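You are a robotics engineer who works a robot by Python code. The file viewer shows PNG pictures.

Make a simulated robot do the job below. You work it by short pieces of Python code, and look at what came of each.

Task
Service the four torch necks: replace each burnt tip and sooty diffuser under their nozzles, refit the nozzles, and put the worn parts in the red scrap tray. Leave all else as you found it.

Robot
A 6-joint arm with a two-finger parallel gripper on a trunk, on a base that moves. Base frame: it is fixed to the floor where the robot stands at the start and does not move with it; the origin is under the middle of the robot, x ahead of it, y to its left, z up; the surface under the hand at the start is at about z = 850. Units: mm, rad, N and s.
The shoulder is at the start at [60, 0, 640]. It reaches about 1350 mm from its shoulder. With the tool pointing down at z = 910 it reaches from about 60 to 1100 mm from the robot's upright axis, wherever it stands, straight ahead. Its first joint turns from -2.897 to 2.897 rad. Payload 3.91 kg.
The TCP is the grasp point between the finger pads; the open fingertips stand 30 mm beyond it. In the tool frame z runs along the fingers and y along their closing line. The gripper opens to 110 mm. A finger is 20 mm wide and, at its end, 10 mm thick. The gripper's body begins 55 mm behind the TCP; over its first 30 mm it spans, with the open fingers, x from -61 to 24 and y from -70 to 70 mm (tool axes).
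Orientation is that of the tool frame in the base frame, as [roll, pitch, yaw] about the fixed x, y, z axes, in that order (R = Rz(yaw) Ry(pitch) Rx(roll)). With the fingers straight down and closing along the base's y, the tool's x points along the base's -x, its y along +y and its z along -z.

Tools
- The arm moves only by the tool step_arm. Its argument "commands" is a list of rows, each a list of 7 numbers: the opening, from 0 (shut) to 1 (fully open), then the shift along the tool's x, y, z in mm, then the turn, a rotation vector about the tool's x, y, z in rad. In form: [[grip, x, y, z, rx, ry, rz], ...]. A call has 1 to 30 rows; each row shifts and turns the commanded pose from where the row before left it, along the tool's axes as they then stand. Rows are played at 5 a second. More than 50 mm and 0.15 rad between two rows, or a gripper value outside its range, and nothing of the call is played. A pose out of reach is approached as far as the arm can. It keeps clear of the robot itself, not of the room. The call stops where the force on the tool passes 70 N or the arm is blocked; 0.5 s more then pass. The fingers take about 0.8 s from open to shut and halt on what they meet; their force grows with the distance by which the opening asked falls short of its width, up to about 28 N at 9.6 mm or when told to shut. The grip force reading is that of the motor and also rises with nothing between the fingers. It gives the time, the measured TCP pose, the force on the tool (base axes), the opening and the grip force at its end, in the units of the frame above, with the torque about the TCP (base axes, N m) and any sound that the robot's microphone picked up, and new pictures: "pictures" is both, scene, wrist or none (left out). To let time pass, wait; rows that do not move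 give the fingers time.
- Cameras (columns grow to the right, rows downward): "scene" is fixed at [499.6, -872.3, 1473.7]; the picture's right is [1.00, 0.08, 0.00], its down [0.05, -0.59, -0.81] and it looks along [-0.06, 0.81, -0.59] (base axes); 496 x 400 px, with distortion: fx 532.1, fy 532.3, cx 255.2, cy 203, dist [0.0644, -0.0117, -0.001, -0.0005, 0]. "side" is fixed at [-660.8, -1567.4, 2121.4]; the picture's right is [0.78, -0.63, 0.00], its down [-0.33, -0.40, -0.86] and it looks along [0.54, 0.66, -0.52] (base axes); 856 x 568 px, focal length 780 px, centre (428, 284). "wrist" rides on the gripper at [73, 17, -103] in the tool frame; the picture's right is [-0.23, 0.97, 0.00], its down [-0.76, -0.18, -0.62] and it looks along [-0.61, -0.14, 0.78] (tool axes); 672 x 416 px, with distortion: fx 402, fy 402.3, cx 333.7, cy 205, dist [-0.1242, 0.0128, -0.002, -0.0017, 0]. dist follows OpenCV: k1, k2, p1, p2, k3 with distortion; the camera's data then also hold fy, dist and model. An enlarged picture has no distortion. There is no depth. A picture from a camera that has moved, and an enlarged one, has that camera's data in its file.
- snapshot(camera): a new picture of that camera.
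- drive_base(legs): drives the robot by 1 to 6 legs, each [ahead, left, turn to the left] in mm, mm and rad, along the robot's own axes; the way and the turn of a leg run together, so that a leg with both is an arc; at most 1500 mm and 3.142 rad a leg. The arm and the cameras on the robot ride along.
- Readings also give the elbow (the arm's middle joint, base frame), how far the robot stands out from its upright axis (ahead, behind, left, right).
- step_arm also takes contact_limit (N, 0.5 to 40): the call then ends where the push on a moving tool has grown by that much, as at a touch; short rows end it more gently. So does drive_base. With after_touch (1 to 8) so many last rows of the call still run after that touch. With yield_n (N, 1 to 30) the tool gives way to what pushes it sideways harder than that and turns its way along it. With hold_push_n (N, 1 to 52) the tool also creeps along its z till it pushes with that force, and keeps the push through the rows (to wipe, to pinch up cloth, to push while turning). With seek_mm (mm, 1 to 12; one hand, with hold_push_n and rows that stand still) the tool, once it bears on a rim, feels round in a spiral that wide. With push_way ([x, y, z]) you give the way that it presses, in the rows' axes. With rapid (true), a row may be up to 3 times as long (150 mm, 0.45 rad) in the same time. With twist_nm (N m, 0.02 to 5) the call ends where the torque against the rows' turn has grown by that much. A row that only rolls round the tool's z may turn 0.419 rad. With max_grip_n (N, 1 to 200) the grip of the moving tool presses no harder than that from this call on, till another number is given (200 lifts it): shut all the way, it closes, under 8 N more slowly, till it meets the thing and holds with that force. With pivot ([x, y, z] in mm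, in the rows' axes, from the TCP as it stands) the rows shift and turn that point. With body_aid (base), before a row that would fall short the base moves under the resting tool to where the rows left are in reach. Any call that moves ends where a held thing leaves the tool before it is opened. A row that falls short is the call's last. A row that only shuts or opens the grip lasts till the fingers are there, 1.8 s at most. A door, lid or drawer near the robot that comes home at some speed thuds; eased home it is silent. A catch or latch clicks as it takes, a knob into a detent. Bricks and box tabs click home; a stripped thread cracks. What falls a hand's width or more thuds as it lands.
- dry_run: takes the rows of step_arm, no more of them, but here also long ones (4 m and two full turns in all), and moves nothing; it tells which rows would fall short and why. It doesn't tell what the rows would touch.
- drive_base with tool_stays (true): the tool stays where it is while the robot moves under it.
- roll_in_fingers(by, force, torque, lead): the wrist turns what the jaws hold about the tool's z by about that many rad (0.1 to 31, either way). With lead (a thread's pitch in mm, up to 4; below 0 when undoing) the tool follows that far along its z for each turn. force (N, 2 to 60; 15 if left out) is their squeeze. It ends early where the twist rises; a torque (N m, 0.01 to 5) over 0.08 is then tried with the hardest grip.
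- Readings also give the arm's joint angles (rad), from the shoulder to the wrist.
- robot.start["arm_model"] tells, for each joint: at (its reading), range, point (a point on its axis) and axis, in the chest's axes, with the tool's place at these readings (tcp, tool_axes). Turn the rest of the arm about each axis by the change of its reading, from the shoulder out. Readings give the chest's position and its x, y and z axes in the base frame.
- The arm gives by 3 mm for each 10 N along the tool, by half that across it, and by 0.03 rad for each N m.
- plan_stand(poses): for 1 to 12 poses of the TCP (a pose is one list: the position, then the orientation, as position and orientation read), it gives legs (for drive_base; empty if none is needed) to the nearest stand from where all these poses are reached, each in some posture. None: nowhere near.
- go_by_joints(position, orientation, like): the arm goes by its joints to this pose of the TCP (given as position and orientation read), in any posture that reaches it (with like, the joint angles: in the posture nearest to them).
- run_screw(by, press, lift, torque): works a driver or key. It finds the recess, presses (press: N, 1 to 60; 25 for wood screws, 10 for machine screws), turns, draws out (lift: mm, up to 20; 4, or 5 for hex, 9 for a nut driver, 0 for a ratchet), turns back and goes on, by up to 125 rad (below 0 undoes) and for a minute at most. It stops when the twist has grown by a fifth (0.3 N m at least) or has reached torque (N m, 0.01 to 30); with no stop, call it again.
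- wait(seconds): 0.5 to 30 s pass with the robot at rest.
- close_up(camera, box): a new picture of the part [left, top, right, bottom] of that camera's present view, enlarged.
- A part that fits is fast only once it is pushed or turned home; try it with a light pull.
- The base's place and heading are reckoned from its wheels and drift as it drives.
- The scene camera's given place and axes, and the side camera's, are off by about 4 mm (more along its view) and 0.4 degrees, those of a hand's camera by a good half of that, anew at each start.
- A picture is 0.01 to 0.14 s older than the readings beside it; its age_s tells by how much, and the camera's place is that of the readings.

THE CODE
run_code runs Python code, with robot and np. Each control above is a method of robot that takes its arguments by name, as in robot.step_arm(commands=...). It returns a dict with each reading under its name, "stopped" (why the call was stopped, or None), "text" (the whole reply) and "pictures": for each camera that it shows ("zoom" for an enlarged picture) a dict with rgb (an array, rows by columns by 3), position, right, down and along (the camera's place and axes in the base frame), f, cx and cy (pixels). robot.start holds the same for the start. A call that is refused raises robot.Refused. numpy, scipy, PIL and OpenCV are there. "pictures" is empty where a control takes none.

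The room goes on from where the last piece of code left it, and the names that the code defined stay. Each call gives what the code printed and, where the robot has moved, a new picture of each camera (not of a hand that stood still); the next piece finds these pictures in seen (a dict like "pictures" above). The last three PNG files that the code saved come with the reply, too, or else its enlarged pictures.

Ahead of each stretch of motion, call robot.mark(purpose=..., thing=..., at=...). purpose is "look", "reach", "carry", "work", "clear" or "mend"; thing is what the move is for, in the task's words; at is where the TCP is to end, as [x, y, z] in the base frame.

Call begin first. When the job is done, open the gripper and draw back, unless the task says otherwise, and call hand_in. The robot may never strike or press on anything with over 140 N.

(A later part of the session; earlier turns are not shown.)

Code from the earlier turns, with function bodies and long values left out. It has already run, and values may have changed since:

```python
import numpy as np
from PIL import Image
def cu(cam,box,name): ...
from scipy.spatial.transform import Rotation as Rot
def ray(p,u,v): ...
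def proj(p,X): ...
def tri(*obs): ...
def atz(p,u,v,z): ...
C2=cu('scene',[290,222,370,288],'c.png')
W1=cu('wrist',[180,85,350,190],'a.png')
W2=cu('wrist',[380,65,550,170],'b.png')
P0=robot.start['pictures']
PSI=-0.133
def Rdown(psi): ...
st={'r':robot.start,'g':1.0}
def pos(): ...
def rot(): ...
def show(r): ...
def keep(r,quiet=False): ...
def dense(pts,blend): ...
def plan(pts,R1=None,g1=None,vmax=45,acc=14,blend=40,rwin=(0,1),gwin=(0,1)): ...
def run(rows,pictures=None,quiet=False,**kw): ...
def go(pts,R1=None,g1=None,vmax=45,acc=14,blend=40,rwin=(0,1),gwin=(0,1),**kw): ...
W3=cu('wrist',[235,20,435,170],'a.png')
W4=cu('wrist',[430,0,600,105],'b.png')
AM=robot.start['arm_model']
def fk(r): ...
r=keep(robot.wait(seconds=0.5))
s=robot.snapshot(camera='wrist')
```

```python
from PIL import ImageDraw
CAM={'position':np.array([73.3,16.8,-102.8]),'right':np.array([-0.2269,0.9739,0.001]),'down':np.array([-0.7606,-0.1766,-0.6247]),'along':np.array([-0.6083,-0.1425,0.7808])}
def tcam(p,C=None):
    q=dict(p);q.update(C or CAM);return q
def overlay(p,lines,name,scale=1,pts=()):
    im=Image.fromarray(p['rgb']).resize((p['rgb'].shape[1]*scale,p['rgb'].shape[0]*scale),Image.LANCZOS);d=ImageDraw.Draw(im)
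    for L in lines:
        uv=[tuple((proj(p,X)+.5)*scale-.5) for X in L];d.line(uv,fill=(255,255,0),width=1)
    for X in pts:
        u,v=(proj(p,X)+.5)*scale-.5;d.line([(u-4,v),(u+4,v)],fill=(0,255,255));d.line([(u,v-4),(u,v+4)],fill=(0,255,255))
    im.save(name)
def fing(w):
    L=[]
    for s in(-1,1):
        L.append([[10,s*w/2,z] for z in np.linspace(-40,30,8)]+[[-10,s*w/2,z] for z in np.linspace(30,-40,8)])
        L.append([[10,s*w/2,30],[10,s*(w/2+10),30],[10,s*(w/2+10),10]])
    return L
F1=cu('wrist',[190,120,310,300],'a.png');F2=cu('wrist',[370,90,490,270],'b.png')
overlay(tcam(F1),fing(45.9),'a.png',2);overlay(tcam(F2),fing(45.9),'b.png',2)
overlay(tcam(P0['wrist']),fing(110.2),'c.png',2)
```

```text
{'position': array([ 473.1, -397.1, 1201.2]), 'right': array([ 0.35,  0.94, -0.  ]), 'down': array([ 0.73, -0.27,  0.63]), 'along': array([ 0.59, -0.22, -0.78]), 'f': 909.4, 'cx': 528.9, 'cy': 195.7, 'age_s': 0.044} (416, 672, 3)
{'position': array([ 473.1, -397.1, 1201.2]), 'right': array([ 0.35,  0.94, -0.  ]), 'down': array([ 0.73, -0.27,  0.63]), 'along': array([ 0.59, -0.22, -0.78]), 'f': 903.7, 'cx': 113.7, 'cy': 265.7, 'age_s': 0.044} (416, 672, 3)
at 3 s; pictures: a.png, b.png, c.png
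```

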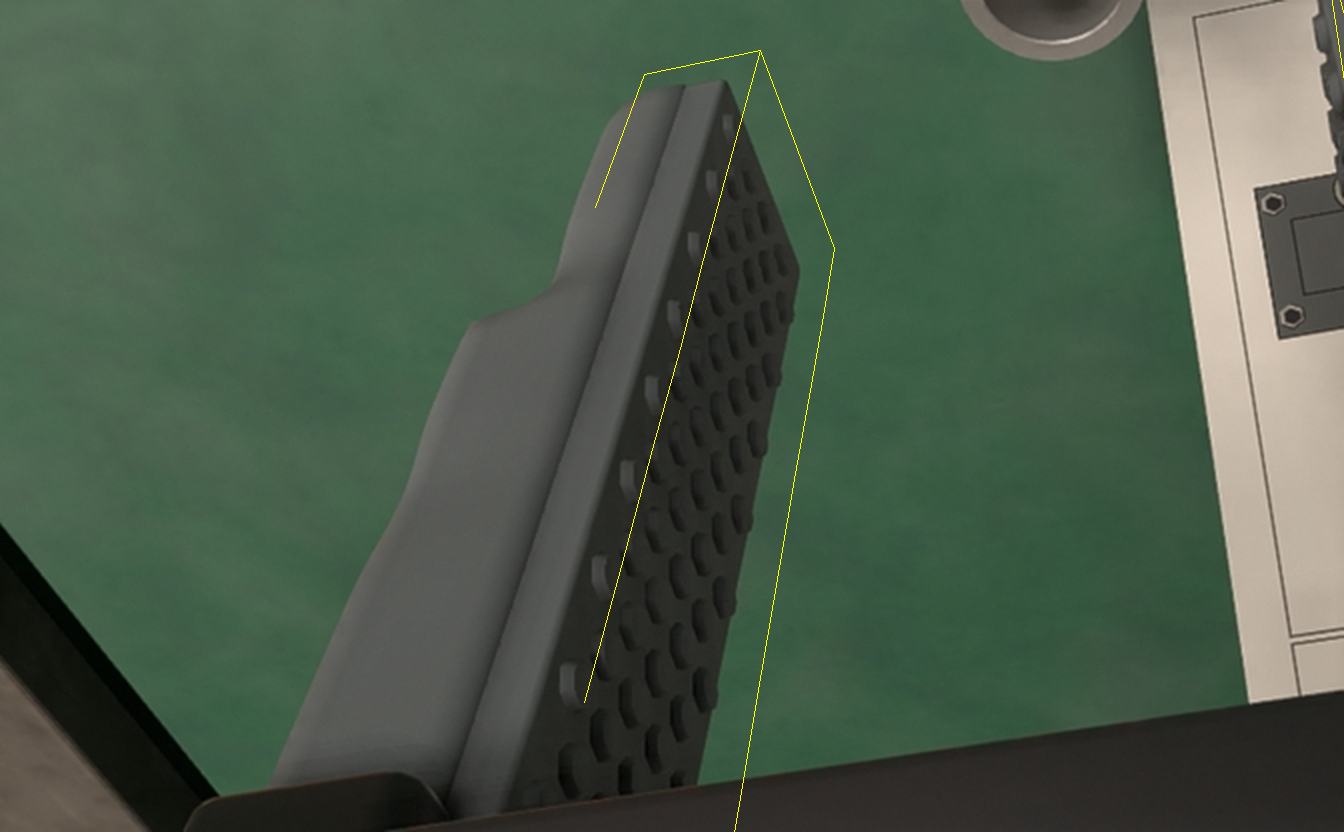

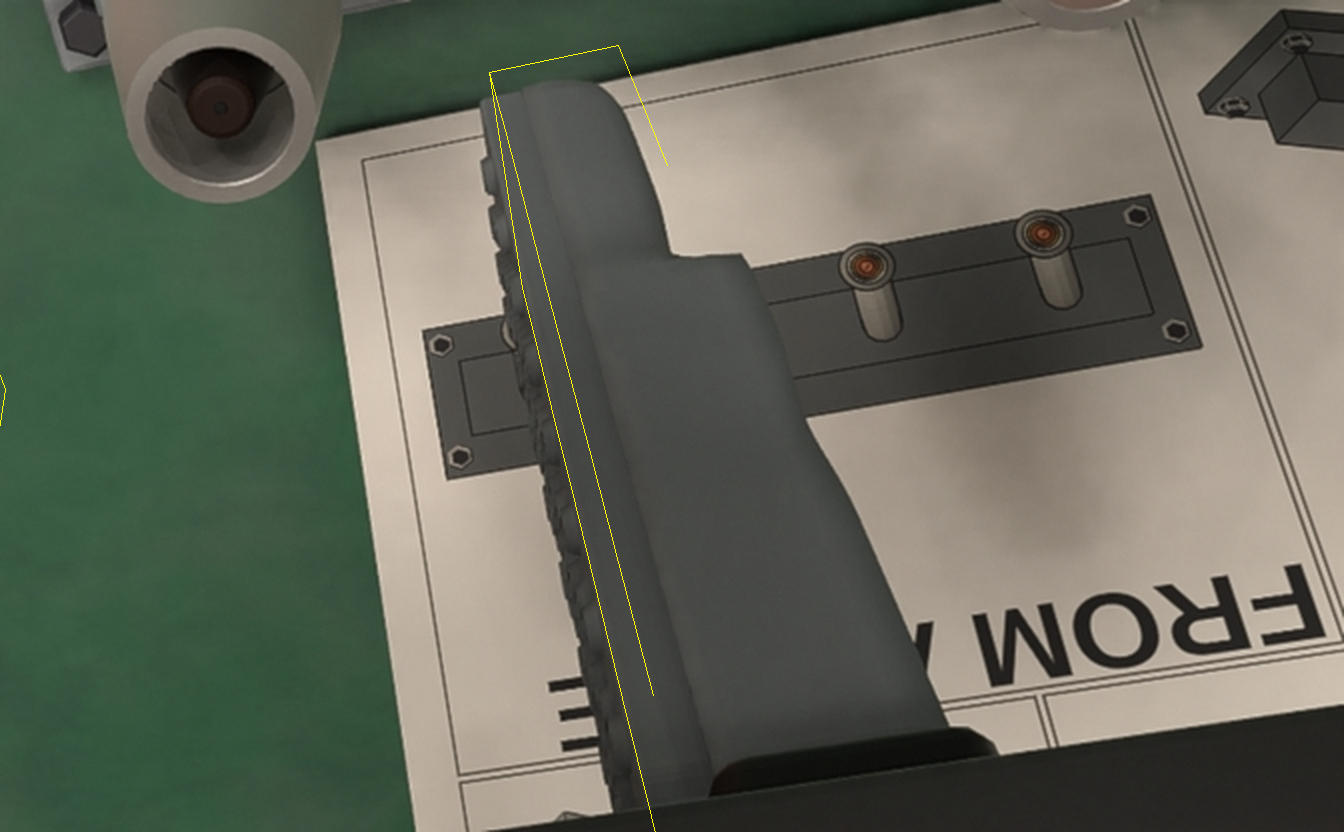

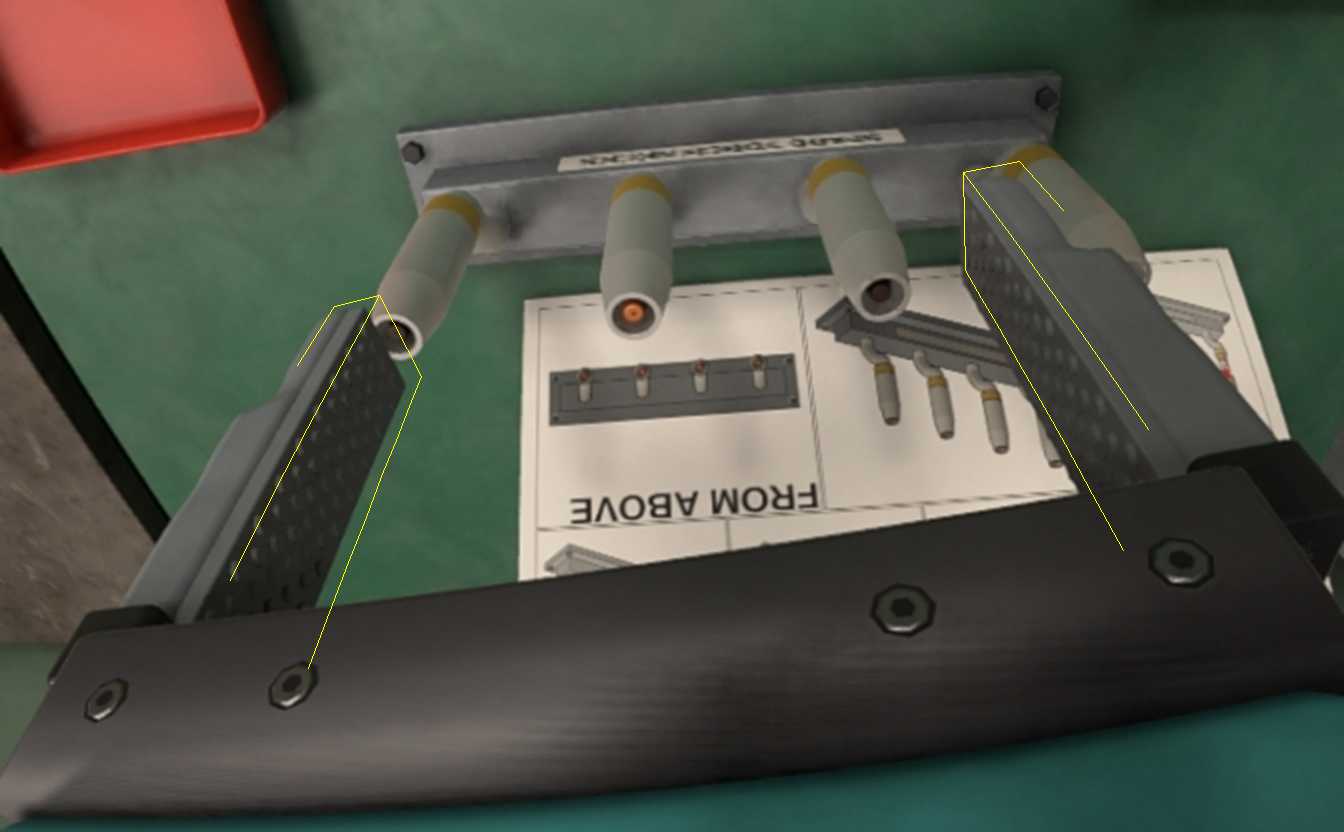

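```python
from scipy.optimize import least_squares
h=lambda u,v:((u+.5)/2-.5,(v+.5)/2-.5)
fobs=[(F1,45.9,-1,10,h(725,79)),(F1,45.9,-1,-10,h(800,268)),(F2,45.9,1,10,h(480,99)),
      (P0['wrist'],110.2,-1,10,h(364,305)),(P0['wrist'],110.2,-1,-10,h(405,385)),(W2,110.2,1,10,(384,118)),(W2,110.2,1,-10,(383,301))]
CAM0=dict(CAM)
def mk(x):
    R=Rot.from_rotvec(x[3:6])
    return {'position':CAM0['position']+x[:3],'right':R.apply(CAM0['right']),'down':R.apply(CAM0['down']),'along':R.apply(CAM0['along'])}
def res(x):
    C=mk(x);o=[]
    for p,w,s,xx,uv in fobs:
        o+=list((proj(tcam(p,C),[xx/10*x[7],s*(w/2+x[6]),30])-uv)/p['f']*400/0.4)
    return np.r_[o,x[:3]/2.5,x[3:6]/0.004,(x[6]-.7)/.4,(x[7]-10)/.5]
sol=least_squares(res,np.r_[np.zeros(6),.7,10]);print(sol.x.round(4).tolist(),sol.fun)
CAM=mk(sol.x)
def circ_fit(p,uvs,r=None,z=None,x0=(0,0,50,9)):
    q=tcam(p)
    def f(x):
        zz=x[2] if z is None else z; rr=x[3] if r is None else r
        return [np.linalg.norm(atz(q,u,v,zz)[:2]-x[:2])-rr for u,v in uvs]+[1e-4*(x[2]-x0[2]),1e-4*(x[3]-x0[3])]
    s=least_squares(f,np.array(x0,float));return s.x,np.abs(s.fun).max()
for z in (48,50,52,54): print(z,atz(tcam(W3),327.5,262,z),np.linalg.norm(atz(tcam(W3),271,262,z)-atz(tcam(W3),384,262,z)))
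print('B dia',np.linalg.norm(atz(C2,221,75,1046)-atz(C2,308,75,1046)),'A dia',np.linalg.norm(atz(C2,176,335,1046)-atz(C2,271,335,1046)))
# tool-frame stereo with the commanded shift
Ra=Rot.from_euler('xyz',robot.start['orientation']);pa=np.array([495.5,-319,1164.5]);Rb=Rdown(PSI+0.004);pb=pa+[48.4,-105.7,-66.1]
def wcam(p,pp,R): 
    q=dict(p);q['position']=pp+R.apply(CAM['position'])
    for k in('right','down','along'):q[k]=R.apply(CAM[k])
    return q
print(pb,tri((wcam(W1,pa,Ra),78,331),(wcam(W3,pb,Rb),327.5,262)),tri((wcam(W1,pa,Ra),542,293),(wcam(W4,pb,Rb),332,309)))
```

```text
[0.4201, 1.9951, 2.387, 0.0029, 0.0005, -0.006, 0.8448, 9.6914] [ 0.24 -1.36 -0.37  0.75  0.04 -0.01  0.06  1.18  0.25 -0.09  0.07  0.05
 -0.24 -0.46  0.17  0.8   0.95  0.73  0.12 -1.5   0.36 -0.62]
48 [ 4.35  1.88 48.  ] 16.94076805974058
50 [ 3.42  1.65 50.  ] 17.169060241421654
52 [ 2.48  1.42 52.  ] 17.39735242310274
54 [ 1.55  1.19 54.  ] 17.625644604783815
B dia 18.363181394625453 A dia 18.166954411272965
[ 543.9 -424.7 1098.4] (array([ 545.49, -424.08, 1039.33]), [0.65, 0.65]) (array([ 556.42, -343.47, 1038.49]), [0.59, 0.59])
at 3 s; pictures: none, as the robot has not moved
```

```python
st['p']=pb.copy();st['R']=Rdown(PSI+0.003)
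def pos(): return st['p'].copy()
def rot(): return st['R']
def camtcp(p):
    Rm=np.array([p['right'],p['down'],p['along']]).T@np.array([CAM0['right'],CAM0['down'],CAM0['along']])
    return p['position']-Rm@CAM0['position']
def run(rows,pictures='wrist',quiet=False,**kw):
    kw['pictures']=pictures
    for i in range(0,len(rows),30):
        part=rows[i:i+30]
        r=robot.step_arm(commands=part,**kw)
        st['g']=part[-1][0]
        keep(r,quiet)
        for w in part:
            st['p']=st['p']+st['R'].apply(w[1:4]);st['R']=st['R']*Rot.from_rotvec(w[4:7])
        if not quiet: print('    cmd',st['p'],'yaw %.4f'%st['R'].as_euler('xyz')[2],'read-cmd',np.array(r['position'])-st['p'],'cam-cmd',camtcp(r['pictures']['wrist'])-st['p'] if 'wrist' in r['pictures'] else '')
        if r['stopped']:
            st['p']=(np.array(r['position'])+(camtcp(r['pictures']['wrist']) if 'wrist' in r['pictures'] else np.array(r['position'])))/2
            break
    return r
r=go([[544.7,-424.2,1020]],vmax=25,acc=10)
W5=cu('wrist',[250,120,420,290],'a.png')
C5=cu('scene',[280,230,380,350],'b.png')
S6=cu('side',[475,270,565,360],'c.png')
```

```text
{'t': 4.9, 'position': [543.7, -425.8, 1019.3], 'orientation': [-3.14, 0.003, 3.015], 'ft_force': [-0.1, 0.1, 0.2], 'wrist_torque': [-0.01, 0.0, -0.04], 'gripper_width': 45.9, 'grip_force': 0.0, 'stopped': None}
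    joint angles: [0.723, 0.077, 0.0, 1.58, 0.002, 1.478, -0.597] | joints allow a turn about the tool's z of: [3.491, -2.269]
    cmd [ 544.7 -424.2 1020. ] yaw 3.0116 read-cmd [-1.  -1.6 -0.7] cam-cmd [ 0.45 -2.17 -0.78]
{'position': array([ 474.5, -400.5, 1122. ]), 'right': array([0.35, 0.94, 0.  ]), 'down': array([ 0.73, -0.27,  0.62]), 'along': array([ 0.59, -0.22, -0.78]), 'f': 972.3, 'cx': 332.4, 'cy': 207.6, 'age_s': 0.04} (416, 672, 3)
{'position': array([ 499.6, -872.3, 1473.7]), 'right': array([1.  , 0.08, 0.  ]), 'down': array([ 0.05, -0.59, -0.81]), 'along': array([-0.06,  0.81, -0.59]), 'f': 1757.1, 'cx': 1.7, 'cy': -89.1, 'age_s': 0.04} (394, 496, 3)
{'position': array([ -660.8, -1567.4,  2121.4]), 'right': array([ 0.78, -0.63,  0.  ]), 'down': array([-0.33, -0.4 , -0.86]), 'along': array([ 0.54,  0.66, -0.52]), 'f': 4924.5, 'cx': -152.6, 'cy': 88.4, 'age_s': 0.032} (568, 856, 3)
at 5 s; pictures: scene, wrist, side, a.png, b.png, c.png
```

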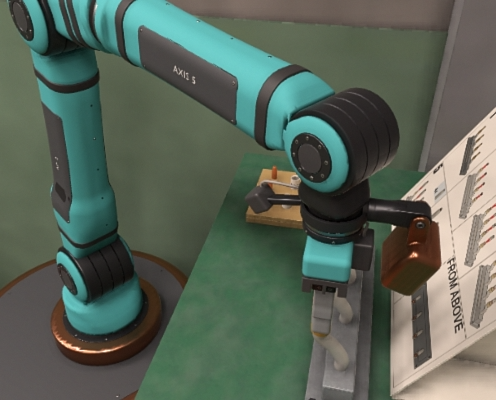

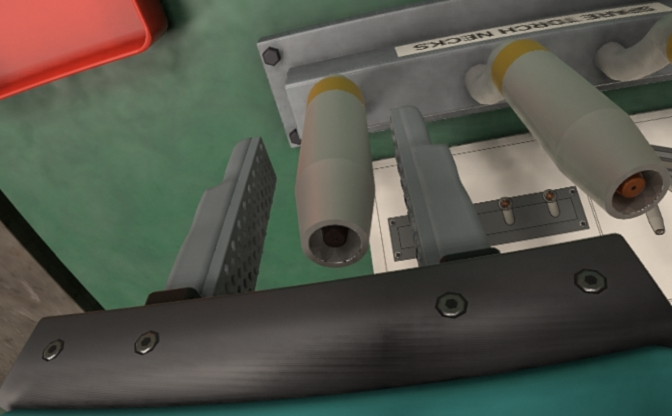

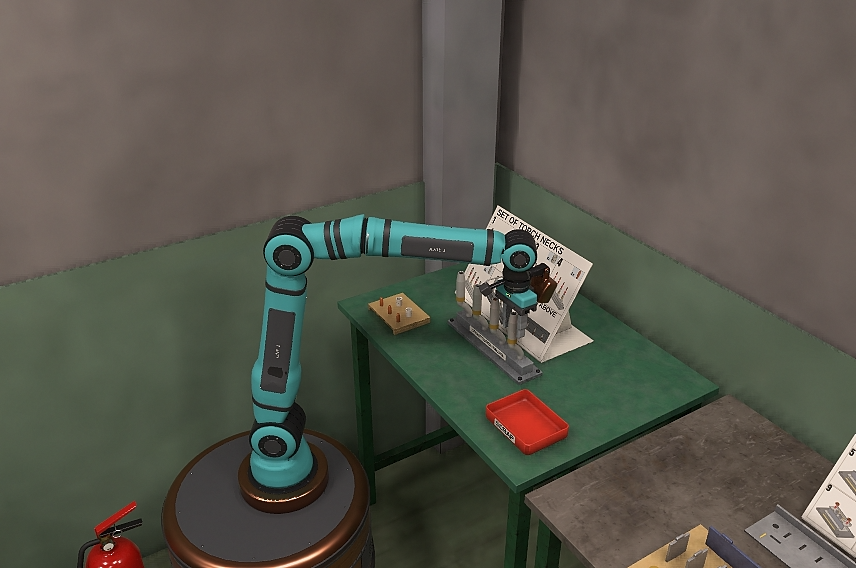

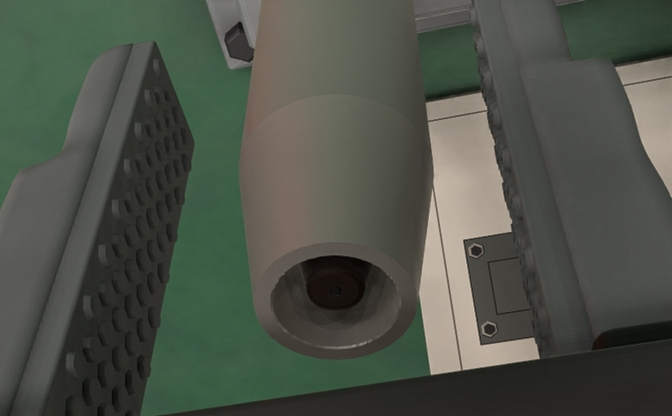

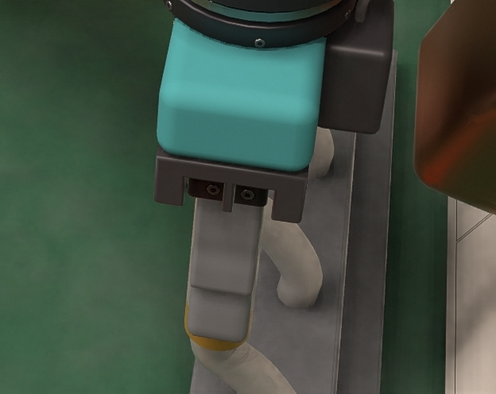

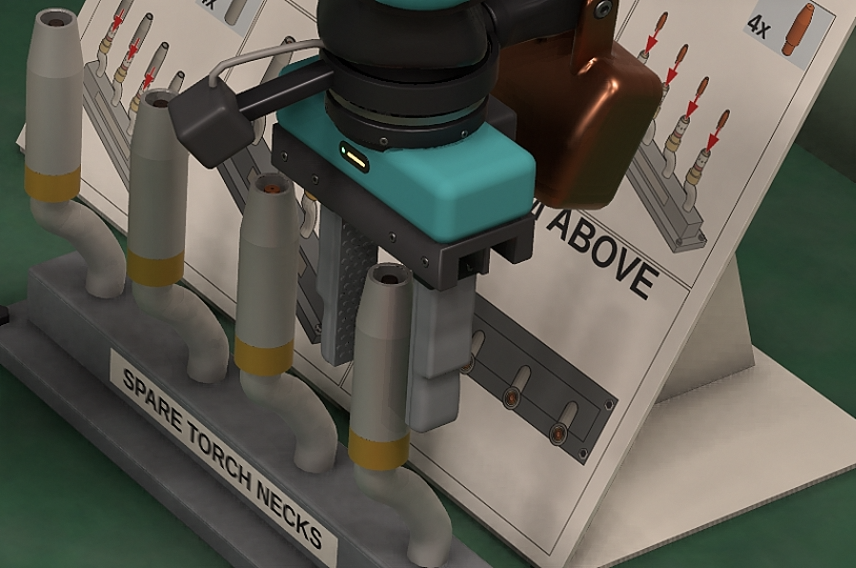

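```python
from scipy.ndimage import map_coordinates,gaussian_filter
def edge_pts(q,c,r,span=5,angs=None,sign=0,sig=1.0):
    img=gaussian_filter(q['rgb'].astype(float),(sig,sig,0));out=[]
    for a in (np.linspace(0,2*np.pi,72,endpoint=False) if angs is None else angs):
        e=np.array([np.cos(a),np.sin(a),0]);t=np.array([-np.sin(a),np.cos(a),0])
        u=proj(q,c+r*e);tg=proj(q,c+r*e+.1*t)-u;n=np.array([tg[1],-tg[0]]);n/=np.linalg.norm(n)
        if n@(proj(q,c+(r+.1)*e)-u)<0:n=-n
        s=np.arange(-span,span+.01,.25);X=u[None]+s[:,None]*n
        if X.min()<1 or X[:,0].max()>img.shape[1]-2 or X[:,1].max()>img.shape[0]-2: continue
        pr=np.stack([map_coordinates(img[...,k],[X[:,1],X[:,0]],order=3,prefilter=False) for k in range(3)],1)
        g=np.gradient(pr,axis=0);m=np.linalg.norm(g,axis=1) if sign==0 else sign*g.sum(1)
        i=m.argmax()
        if 0<i<len(s)-1: out.append(np.r_[X[i],m[i]])
    return np.array(out)
def fit_circle(p,c,r,fix='r',spans=(8,4,3),sign=0,angs=None,draw=None):
    q=tcam(p);c=np.array(c,float)
    for sp in spans:
        E=edge_pts(q,c,r,sp,angs,sign);D=np.array([ray(q,u,v)[1] for u,v,_ in E]);o=q['position']
        def f(x):
            z,rr=(x[2],r) if fix=='r' else (c[2],x[2])
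            X=o+D*((z-o[2])/D[:,2])[:,None];return np.linalg.norm(X[:,:2]-x[:2],axis=1)-rr
        s=least_squares(f,np.r_[c[:2],c[2] if fix=='r' else r],loss='soft_l1',f_scale=0.04)
        if fix=='r': c=s.x.copy()
        else: c=np.r_[s.x[:2],c[2]];r=s.x[2]
    if draw: overlay(q,[[c+r*np.array([np.cos(a),np.sin(a),0]) for a in np.linspace(0,2*np.pi,60)]],draw,2)
    return c,round(float(r),3),round(float(np.median(np.abs(s.fun))),3)
for rr in (8.9,9.0,9.1,9.2):
    a=fit_circle(W3,atz(tcam(W3),327.5,262,58),rr,sign=-1,draw='a.png');b=fit_circle(W5,atz(tcam(W5),336,298,-20),rr,sign=-1,draw='b.png')
    print(a,b,a[0]-b[0])
```

```text
(array([ 0.36,  0.83, 55.93]), 8.9, 0.011) (array([ -1.16,   1.27, -20.29]), 8.9, 0.123) [ 1.52 -0.44 76.22]
(array([-0.48,  0.62, 57.71]), 9.0, 0.011) (array([ -1.71,   1.11, -19.68]), 9.0, 0.155) [ 1.23 -0.49 77.39]
(array([-1.3 ,  0.42, 59.46]), 9.1, 0.011) (array([ -2.48,   0.92, -18.84]), 9.1, 0.155) [ 1.18 -0.5  78.3 ]
(array([-2.12,  0.22, 61.21]), 9.2, 0.011) (array([ -2.56,   0.93, -18.64]), 9.2, 0.123) [ 0.44 -0.71 79.85]
at 5 s; pictures: a.png, b.png
```

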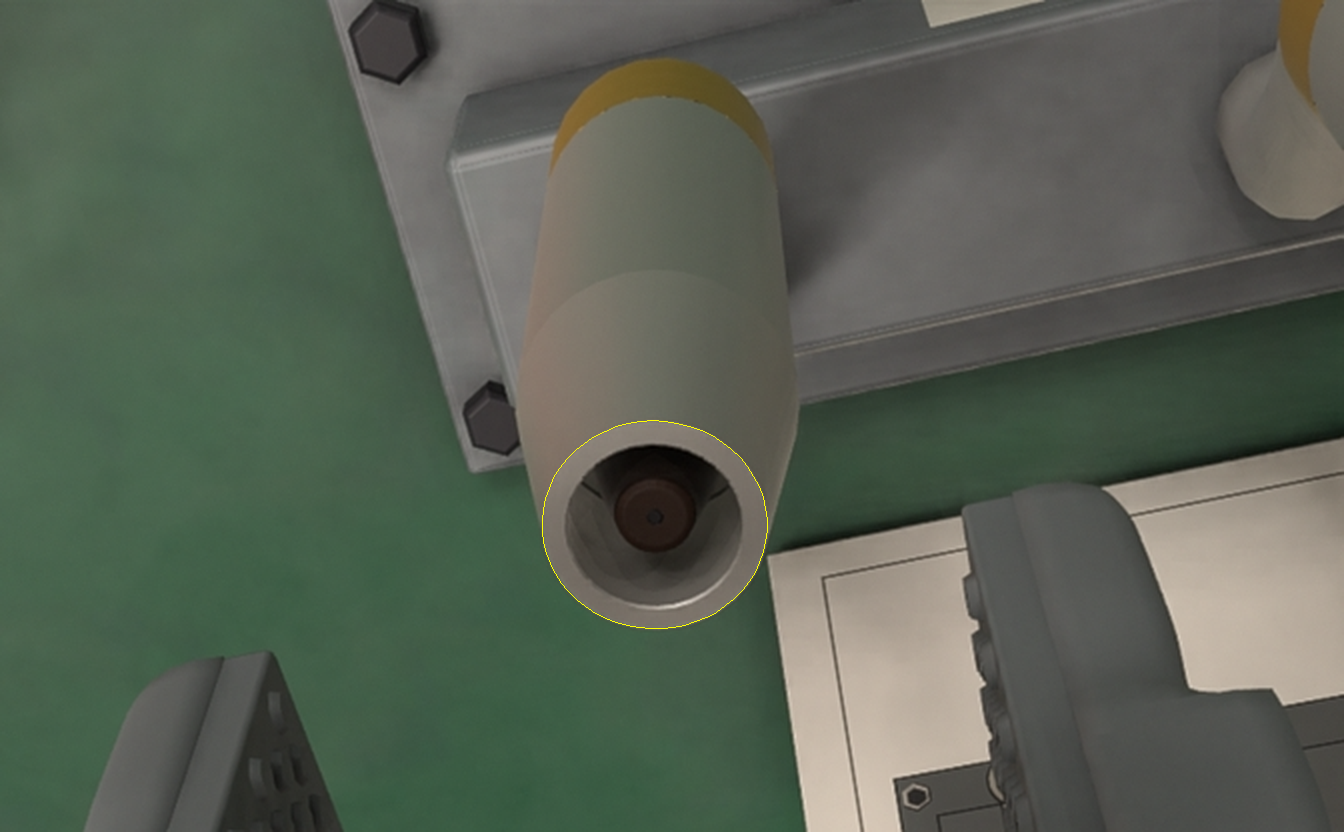

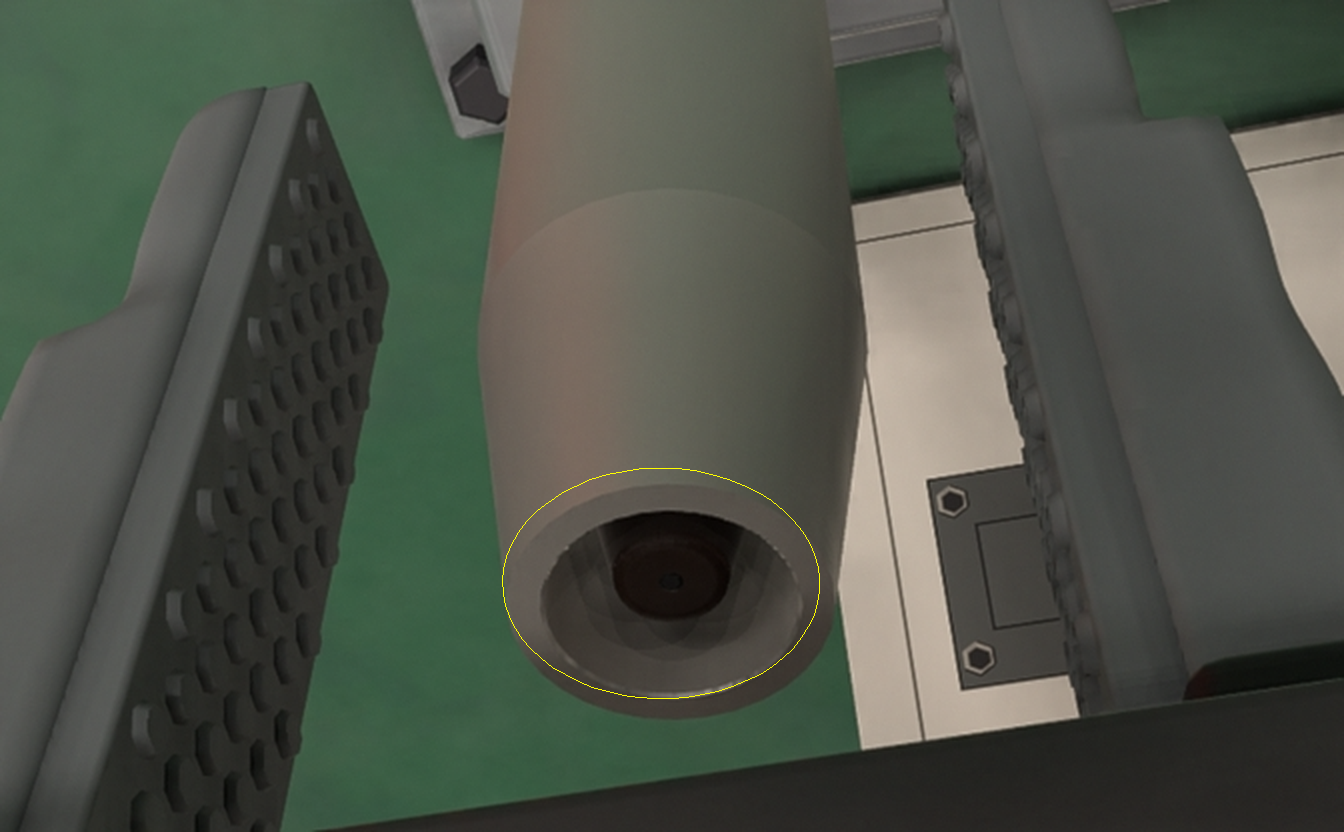

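```python
for rr in (8.9,9.0,9.1,9.2):
    a=fit_circle(W3,atz(tcam(W3),327.5,262,58),rr,sign=-1);b=fit_circle(W5,atz(tcam(W5),336,299,-22-(9-rr)*10),rr,spans=(5,3,2),draw='b.png')
    print(a,b,a[0]-b[0])
```

```text
(array([ 0.36,  0.83, 55.93]), 8.9, 0.011) (array([  1.25,   2.36, -24.29]), 8.9, 0.012) [-0.89 -1.54 80.22]
(array([-0.48,  0.62, 57.71]), 9.0, 0.011) (array([  0.44,   2.18, -23.44]), 9.0, 0.014) [-0.92 -1.56 81.15]
(array([-1.3 ,  0.42, 59.46]), 9.1, 0.011) (array([ -0.37,   1.99, -22.59]), 9.1, 0.016) [-0.93 -1.58 82.05]
(array([-2.12,  0.22, 61.21]), 9.2, 0.011) (array([ -1.19,   1.81, -21.73]), 9.2, 0.014) [-0.93 -1.59 82.94]
at 5 s; pictures: b.png
```

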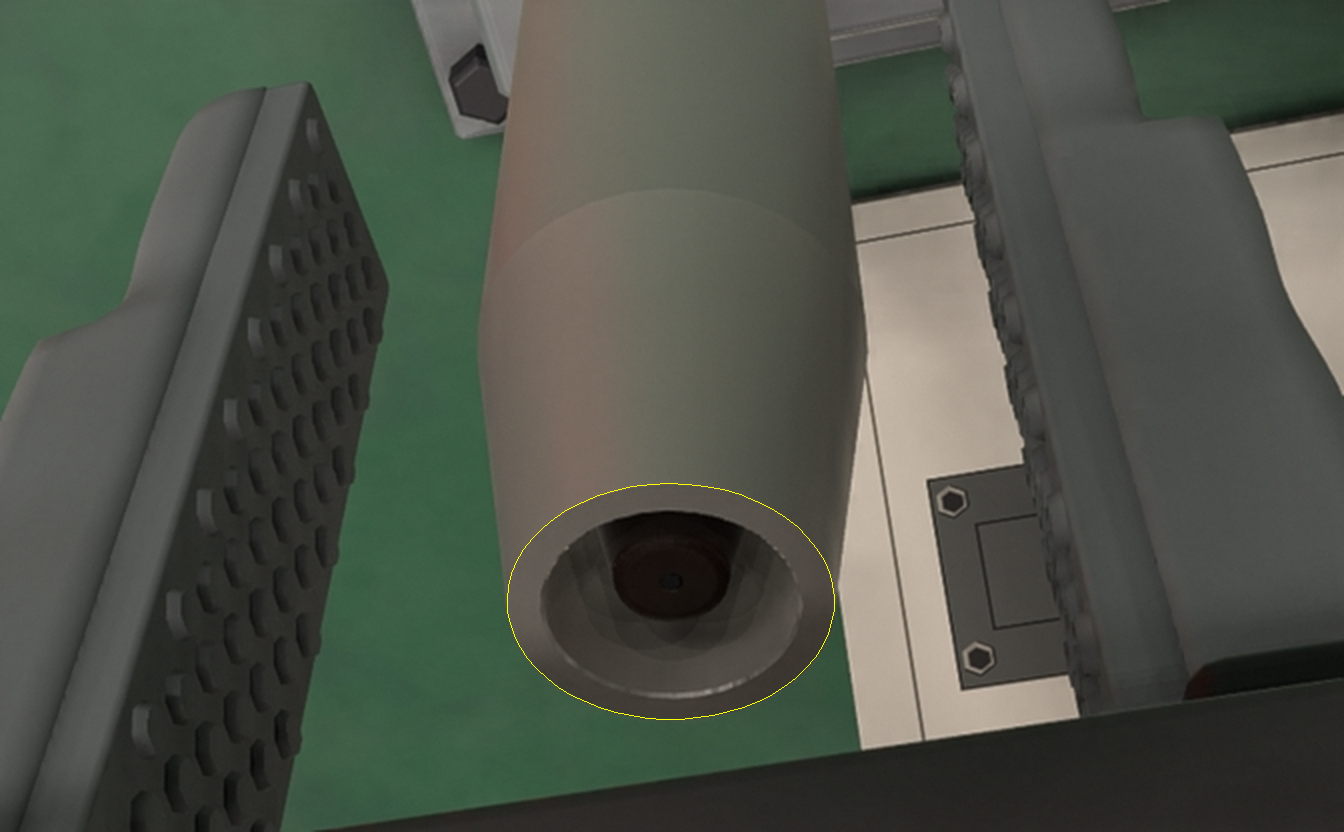

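```python
def trow(g,x=0,y=0,z=0,rz=0): return [float(g),float(x),float(y),float(z),0.,0.,float(rz)]
def zoomw(box=(250,120,420,290),name='a.png'):
    p=robot.close_up(camera='wrist',box=list(box))['pictures']['zoom']
    if name: Image.fromarray(p['rgb']).save(name)
    return p
def ftool(r): return rot().inv().apply(r.get('mean force',r['ft_force']))
r=run([trow(.33,0.4,2.0),trow(0),trow(0),trow(0),trow(0)])
W6=zoomw()
print(ftool(r),fit_circle(W6,[0,0,-23.4],9,spans=(10,4,2),draw='b.png'))
```

```text
{'t': 6.2, 'position': [544.3, -424.5, 1019.1], 'orientation': [-3.14, 0.003, 3.008], 'ft_force': [-0.1, -2.6, 1.1], 'wrist_torque': [-0.13, 0.0, 0.02], 'gripper_width': 24.8, 'grip_force': 28.2, 'stopped': None}
    mean force: [0.89, -2.51, 1.55] | joint angles: [0.719, 0.073, 0.0, 1.583, 0.0, 1.478, -0.586] | joints allow a turn about the tool's z of: [3.491, -2.269]
    cmd [ 544.56 -422.17 1020.  ] yaw 3.0116 read-cmd [-0.26 -2.33 -0.9 ] cam-cmd [-0.03 -1.61  0.19]
[-1.21 -2.37 -1.55] (array([  0.25,  -0.2 , -23.09]), 9.0, 0.009)
at 6 s; pictures: scene, wrist, side, a.png, b.png
```

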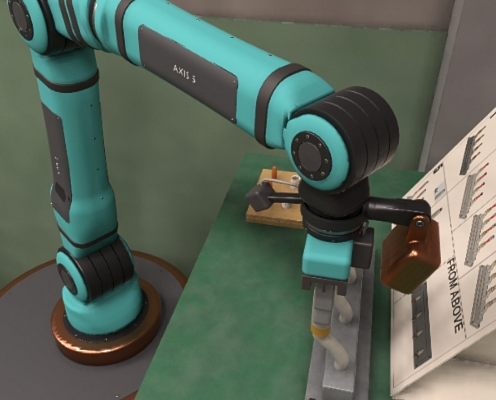

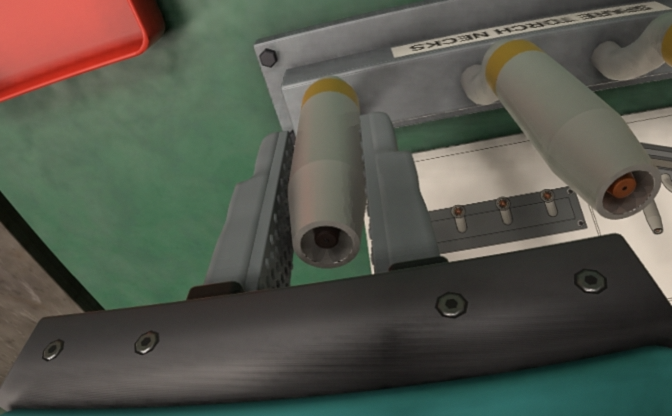

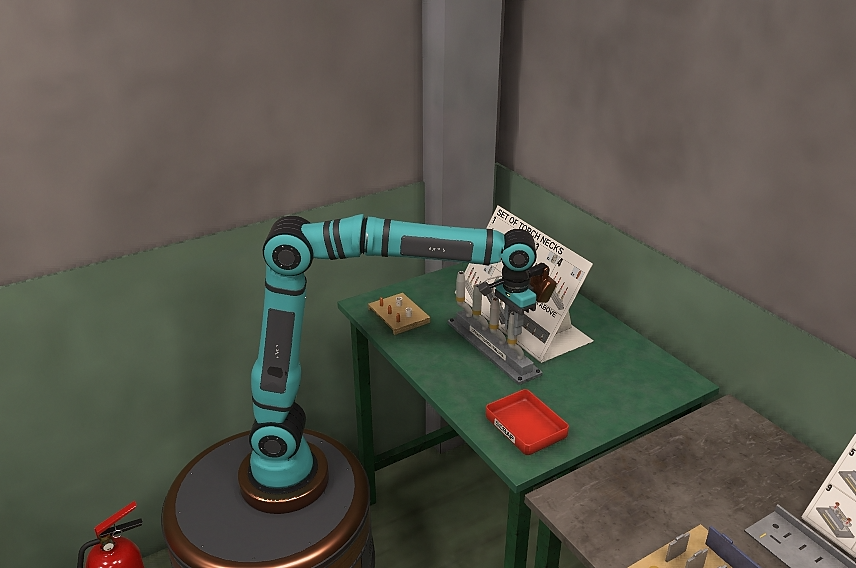

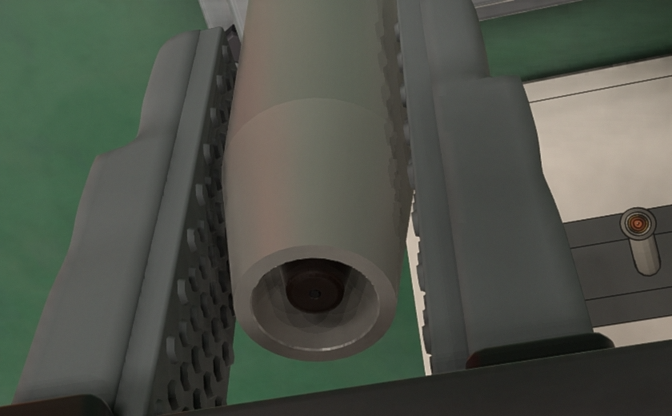

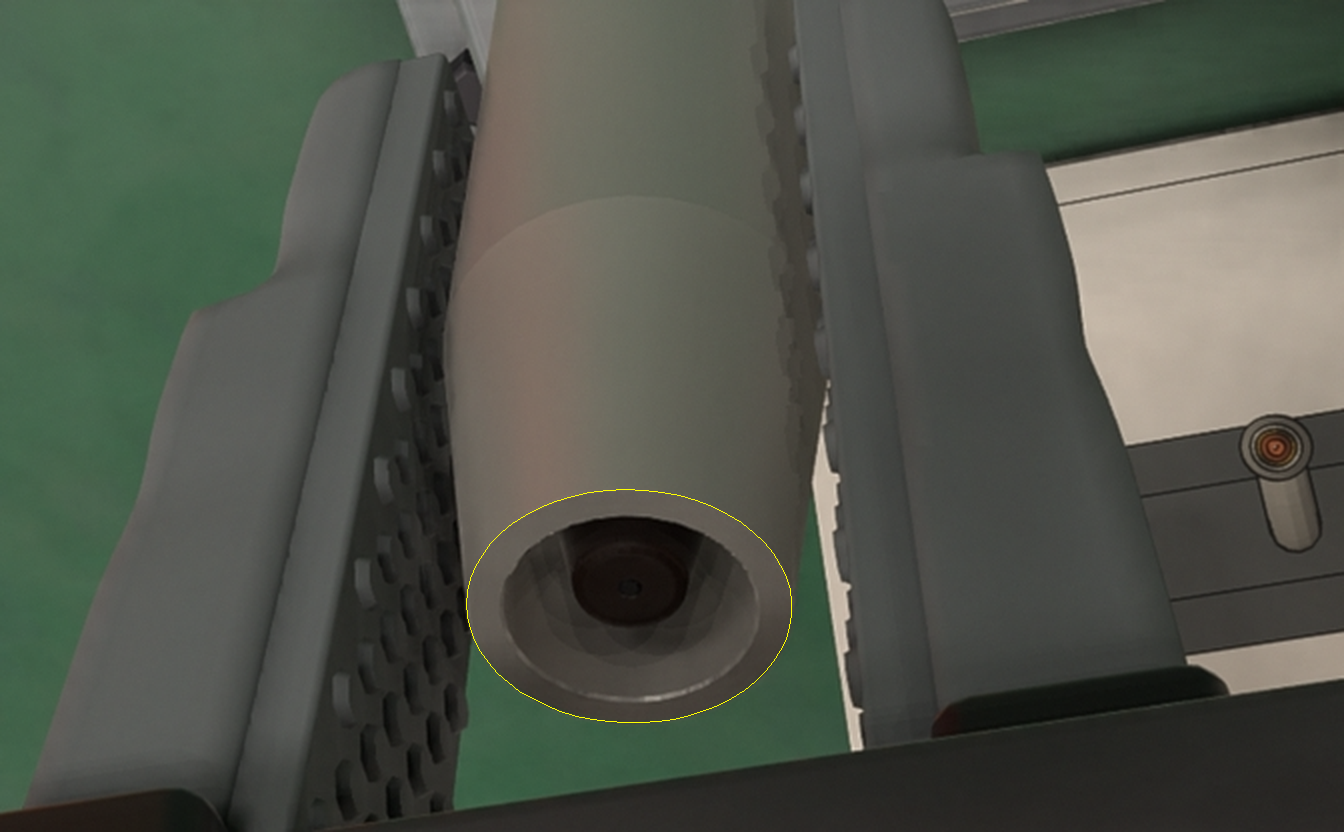

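```python
gripA={'cmd':pos(),'read':np.array(r['position'])}
robot.mark(purpose='work',thing='nozzle of the first torch neck',at=[544.5,-423,1045])
r=run([trow(0,z=-2),trow(0,z=-3)]+[trow(0,z=-4)]*5,contact_limit=22)
W7=zoomw()
print(ftool(r),fit_circle(W7,[0,0,-23.4],9,spans=(10,4,2)))
S6=cu('side',[475,270,565,360],'c.png')
```

```text
{'t': 8.1, 'position': [542.5, -423.6, 1043.1], 'orientation': [-3.142, 0.001, 3.008], 'ft_force': [1.1, -1.3, -2.0], 'wrist_torque': [-0.04, -0.02, -0.02], 'gripper_width': 24.8, 'grip_force': 27.7, 'stopped': None}
    joint angles: [0.721, 0.073, 0.0, 1.538, 0.002, 1.525, -0.586] | joints allow a turn about the tool's z of: [3.491, -2.269] | heard: pop
    cmd [ 544.56 -422.17 1045.  ] yaw 3.0116 read-cmd [-2.06 -1.43 -1.9 ] cam-cmd [-0.38 -1.29 -0.7 ]
[-1.26 -1.15  2.  ] (array([  0.24,  -0.17, -23.06]), 9.0, 0.017)
{'position': array([ -660.8, -1567.4,  2121.4]), 'right': array([ 0.78, -0.63,  0.  ]), 'down': array([-0.33, -0.4 , -0.86]), 'along': array([ 0.54,  0.66, -0.52]), 'f': 4924.5, 'cx': -152.6, 'cy': 88.4, 'age_s': 0.023} (568, 856, 3)
at 8 s; pictures: scene, wrist, side, a.png, c.png
```

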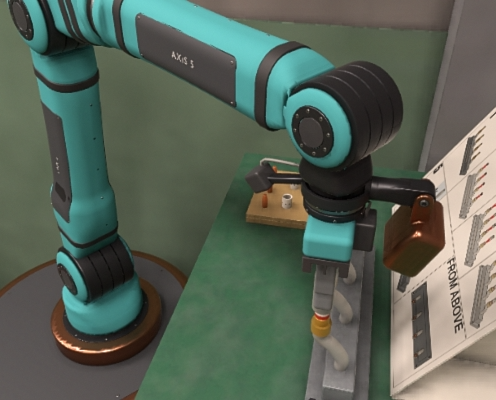

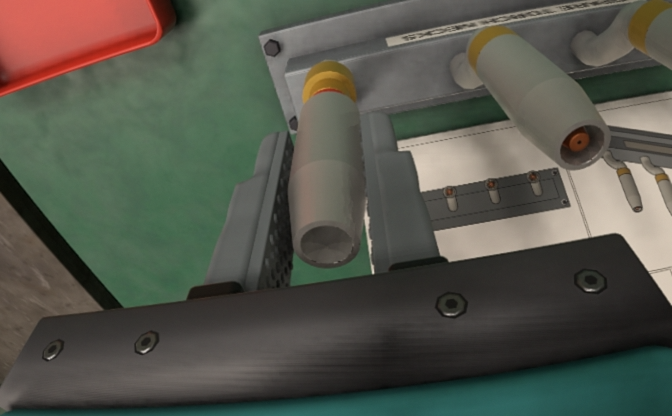

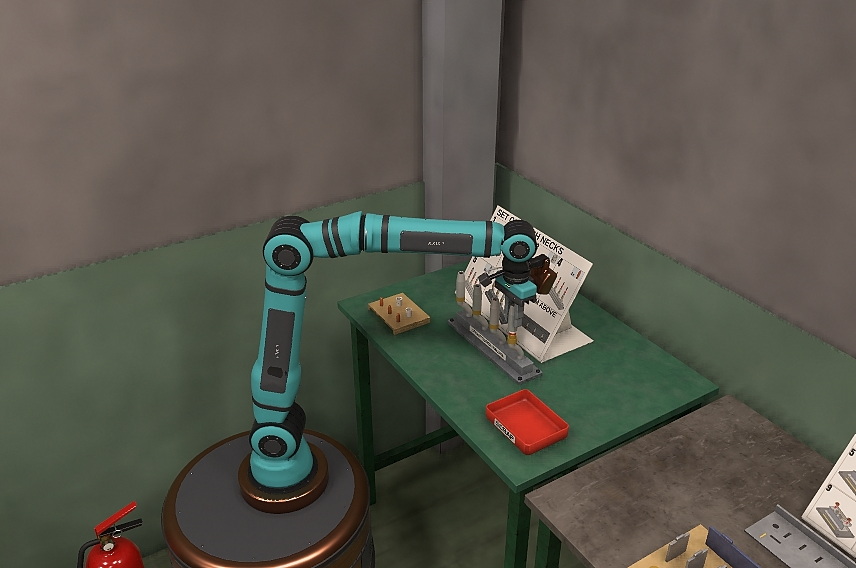

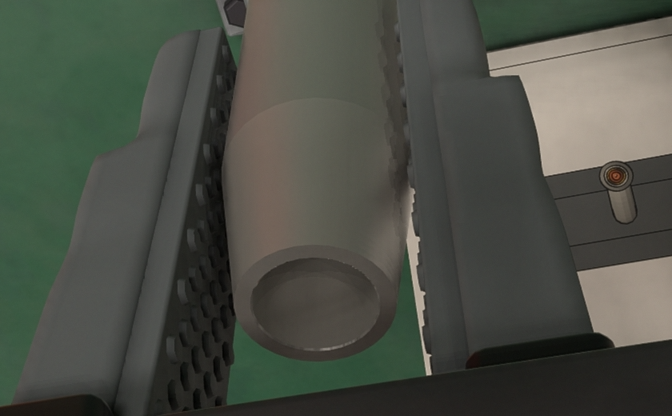

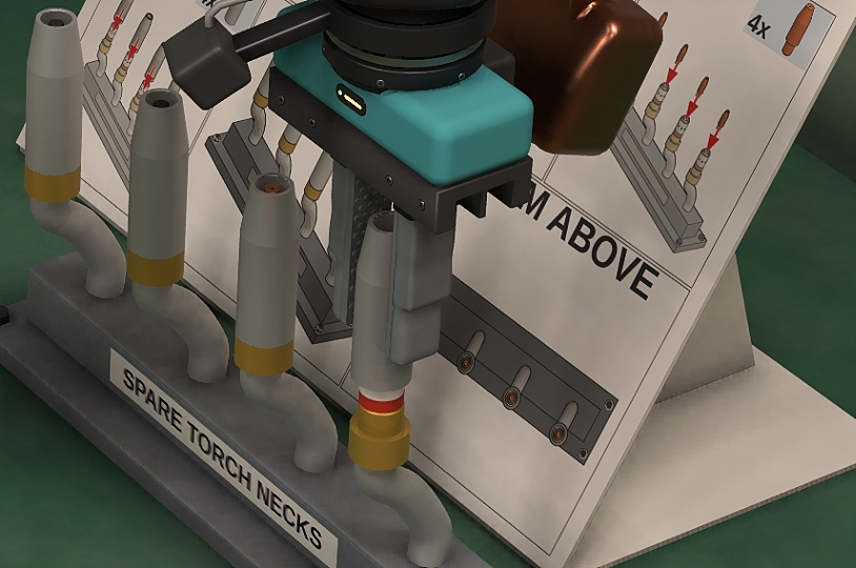

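```python
U=np.array([np.cos(PSI),np.sin(PSI),0]);V=np.array([-np.sin(PSI),np.cos(PSI),0]);A0=np.array([544,-423.7,0])
def uv_(X): X=np.array(X)-A0;return np.array([X@U,X@V,X[2]])
for uv in [(338,303),(516,487),(718,391)]: X=atz(P0['side'],*uv,855);print(X,uv_(X))
for uv in [(247,153),(137,400)]: X=atz(P0['scene'],*uv,855);print(X,uv_(X))
C6=cu('scene',[330,160,460,290],'a.png');S7=cu('side',[500,240,580,320],'b.png')
```

```text
[389.14 151.99 855.  ] [-229.84  550.07  855.  ]
[ 273.31 -727.74  855.  ] [-227.99 -337.25  855.  ]
[ 910.92 -816.9   855.  ] [ 415.82 -341.07  855.  ]
[398.53 165.99 855.  ] [-222.39  565.19  855.  ]
[ 313.57 -470.87  855.  ] [-222.14  -77.31  855.  ]
{'position': array([ 499.6, -872.3, 1473.7]), 'right': array([1.  , 0.08, 0.  ]), 'down': array([ 0.05, -0.59, -0.81]), 'along': array([-0.06,  0.81, -0.59]), 'f': 1617.4, 'cx': -174.1, 'cy': 130.3, 'age_s': 0.032} (394, 496, 3)
{'position': array([ -660.8, -1567.4,  2121.4]), 'right': array([ 0.78, -0.63,  0.  ]), 'down': array([-0.33, -0.4 , -0.86]), 'along': array([ 0.54,  0.66, -0.52]), 'f': 5540.0, 'cx': -367.2, 'cy': 312.4, 'age_s': 0.023} (568, 856, 3)
at 8 s; pictures: a.png, b.png
```

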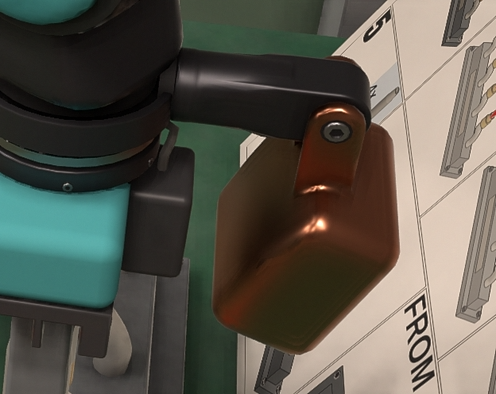

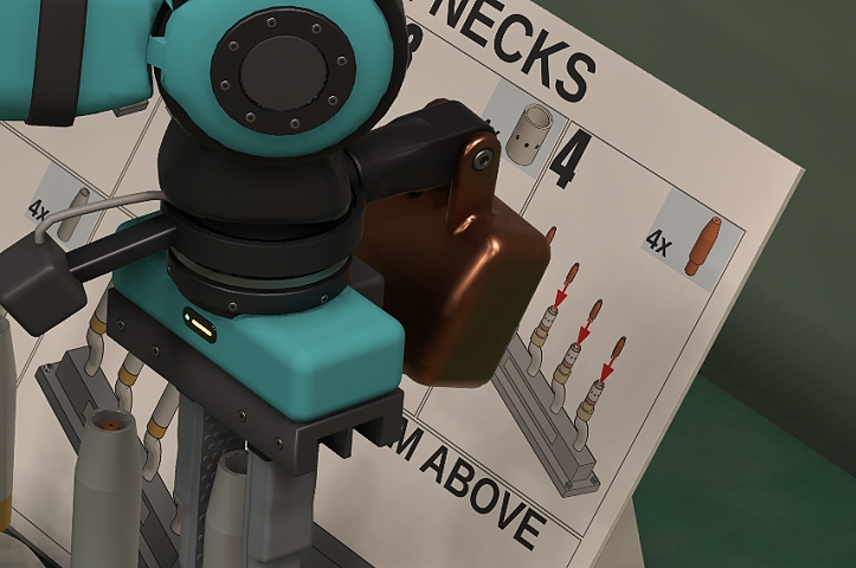

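```python
for a,b in [((484,386),(296,353)),((549,252),(398,258)),((494,244),(318,224)),((482,158),(335,131)),((408,374),(215,315))]:
    X,e=tri((S7,*a),(C6,*b));print(uv_(X)-[0,0,1047],e)
```

```text
[ 87.17 -29.1   43.06] [1.46, 1.46]
[110.55 -30.66  91.27] [1.05, 1.05]
[ 83.96 -31.96 102.55] [0.35, 0.35]
[ 84.34 -21.42 131.55] [0.21, 0.21]
[ 59.06 -21.99  51.27] [0.53, 0.53]
at 8 s; pictures: none, as the robot has not moved
```

```python
def W(u,v,z): return A0+u*U+v*V+np.array([0,0,z])
fl=lambda X:[round(float(x),1) for x in X]
PK=W(-160,0,902)
robot.mark(purpose='carry',thing='nozzle of the first torch neck',at=fl(PK))
p=pos()
r=go([[p[0],p[1],1130],W(-160,0,1110),W(-160,0,914)],blend=[28,70],vmax=42,acc=12)
r=run([trow(0,z=3)]*7,contact_limit=4)
W8=zoomw()
print(ftool(r),fit_circle(W8,[0,0,-23.4],9,spans=(10,4,2)))
S6=cu('side',[490,290,550,350],'b.png');C7=cu('scene',[300,265,360,345],'c.png')
```

```text
{'t': 11.3, 'position': [385.3, -404.5, 915.7], 'orientation': [-3.142, 0.001, 3.008], 'ft_force': [0.8, -0.1, -0.5], 'wrist_torque': [-0.02, 0.02, -0.01], 'gripper_width': 24.8, 'grip_force': 28.1, 'stopped': None}
    joint angles: [0.895, -0.113, 0.0, 1.976, 0.002, 1.278, -0.763] | joints allow a turn about the tool's z of: [3.665, -2.094]
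    cmd [ 385.41 -402.48  914.  ] yaw 3.0116 read-cmd [-0.11 -2.02  1.7 ] cam-cmd [ 1.48 -0.53  2.31]
{'t': 13.3, 'position': [385.2, -403.5, 899.1], 'orientation': [3.141, 0.002, 3.011], 'ft_force': [0.7, 0.3, -1.8], 'wrist_torque': [0.01, 0.03, -0.02], 'gripper_width': 24.8, 'grip_force': 28.1, 'stopped': "stopped in row 7: the force on the tool changed by as much as was asked; the commanded pose now lies on the row's line, as far along as the tool got"}
    joint angles: [0.895, -0.108, 0.0, 1.998, 0.002, 1.248, -0.764] | joints allow a turn about the tool's z of: [3.665, -2.094] | stopped in row 7: the force on the tool changed by as much as was asked; the commanded pose now lies on the row's line, as far along as the tool got
    cmd [ 385.41 -402.48  893.  ] yaw 3.0116 read-cmd [-0.21 -1.02  6.1 ] cam-cmd [-1.17 -1.82  7.23]
[-0.66  0.39  1.8 ] (array([  0.26,  -0.16, -23.1 ]), 9.0, 0.025)
{'position': array([ -660.8, -1567.4,  2121.4]), 'right': array([ 0.78, -0.63,  0.  ]), 'down': array([-0.33, -0.4 , -0.86]), 'along': array([ 0.54,  0.66, -0.52]), 'f': 7386.7, 'cx': -442.9, 'cy': -56.8, 'age_s': 0.033} (568, 856, 3)
{'position': array([ 499.6, -872.3, 1473.7]), 'right': array([1.  , 0.08, 0.  ]), 'down': array([ 0.05, -0.59, -0.81]), 'along': array([-0.06,  0.81, -0.59]), 'f': 2635.8, 'cx': -121.6, 'cy': -306.3, 'age_s': 0.042} (394, 496, 3)
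at 13 s; pictures: scene, wrist, side, a.png, b.png, c.png
```

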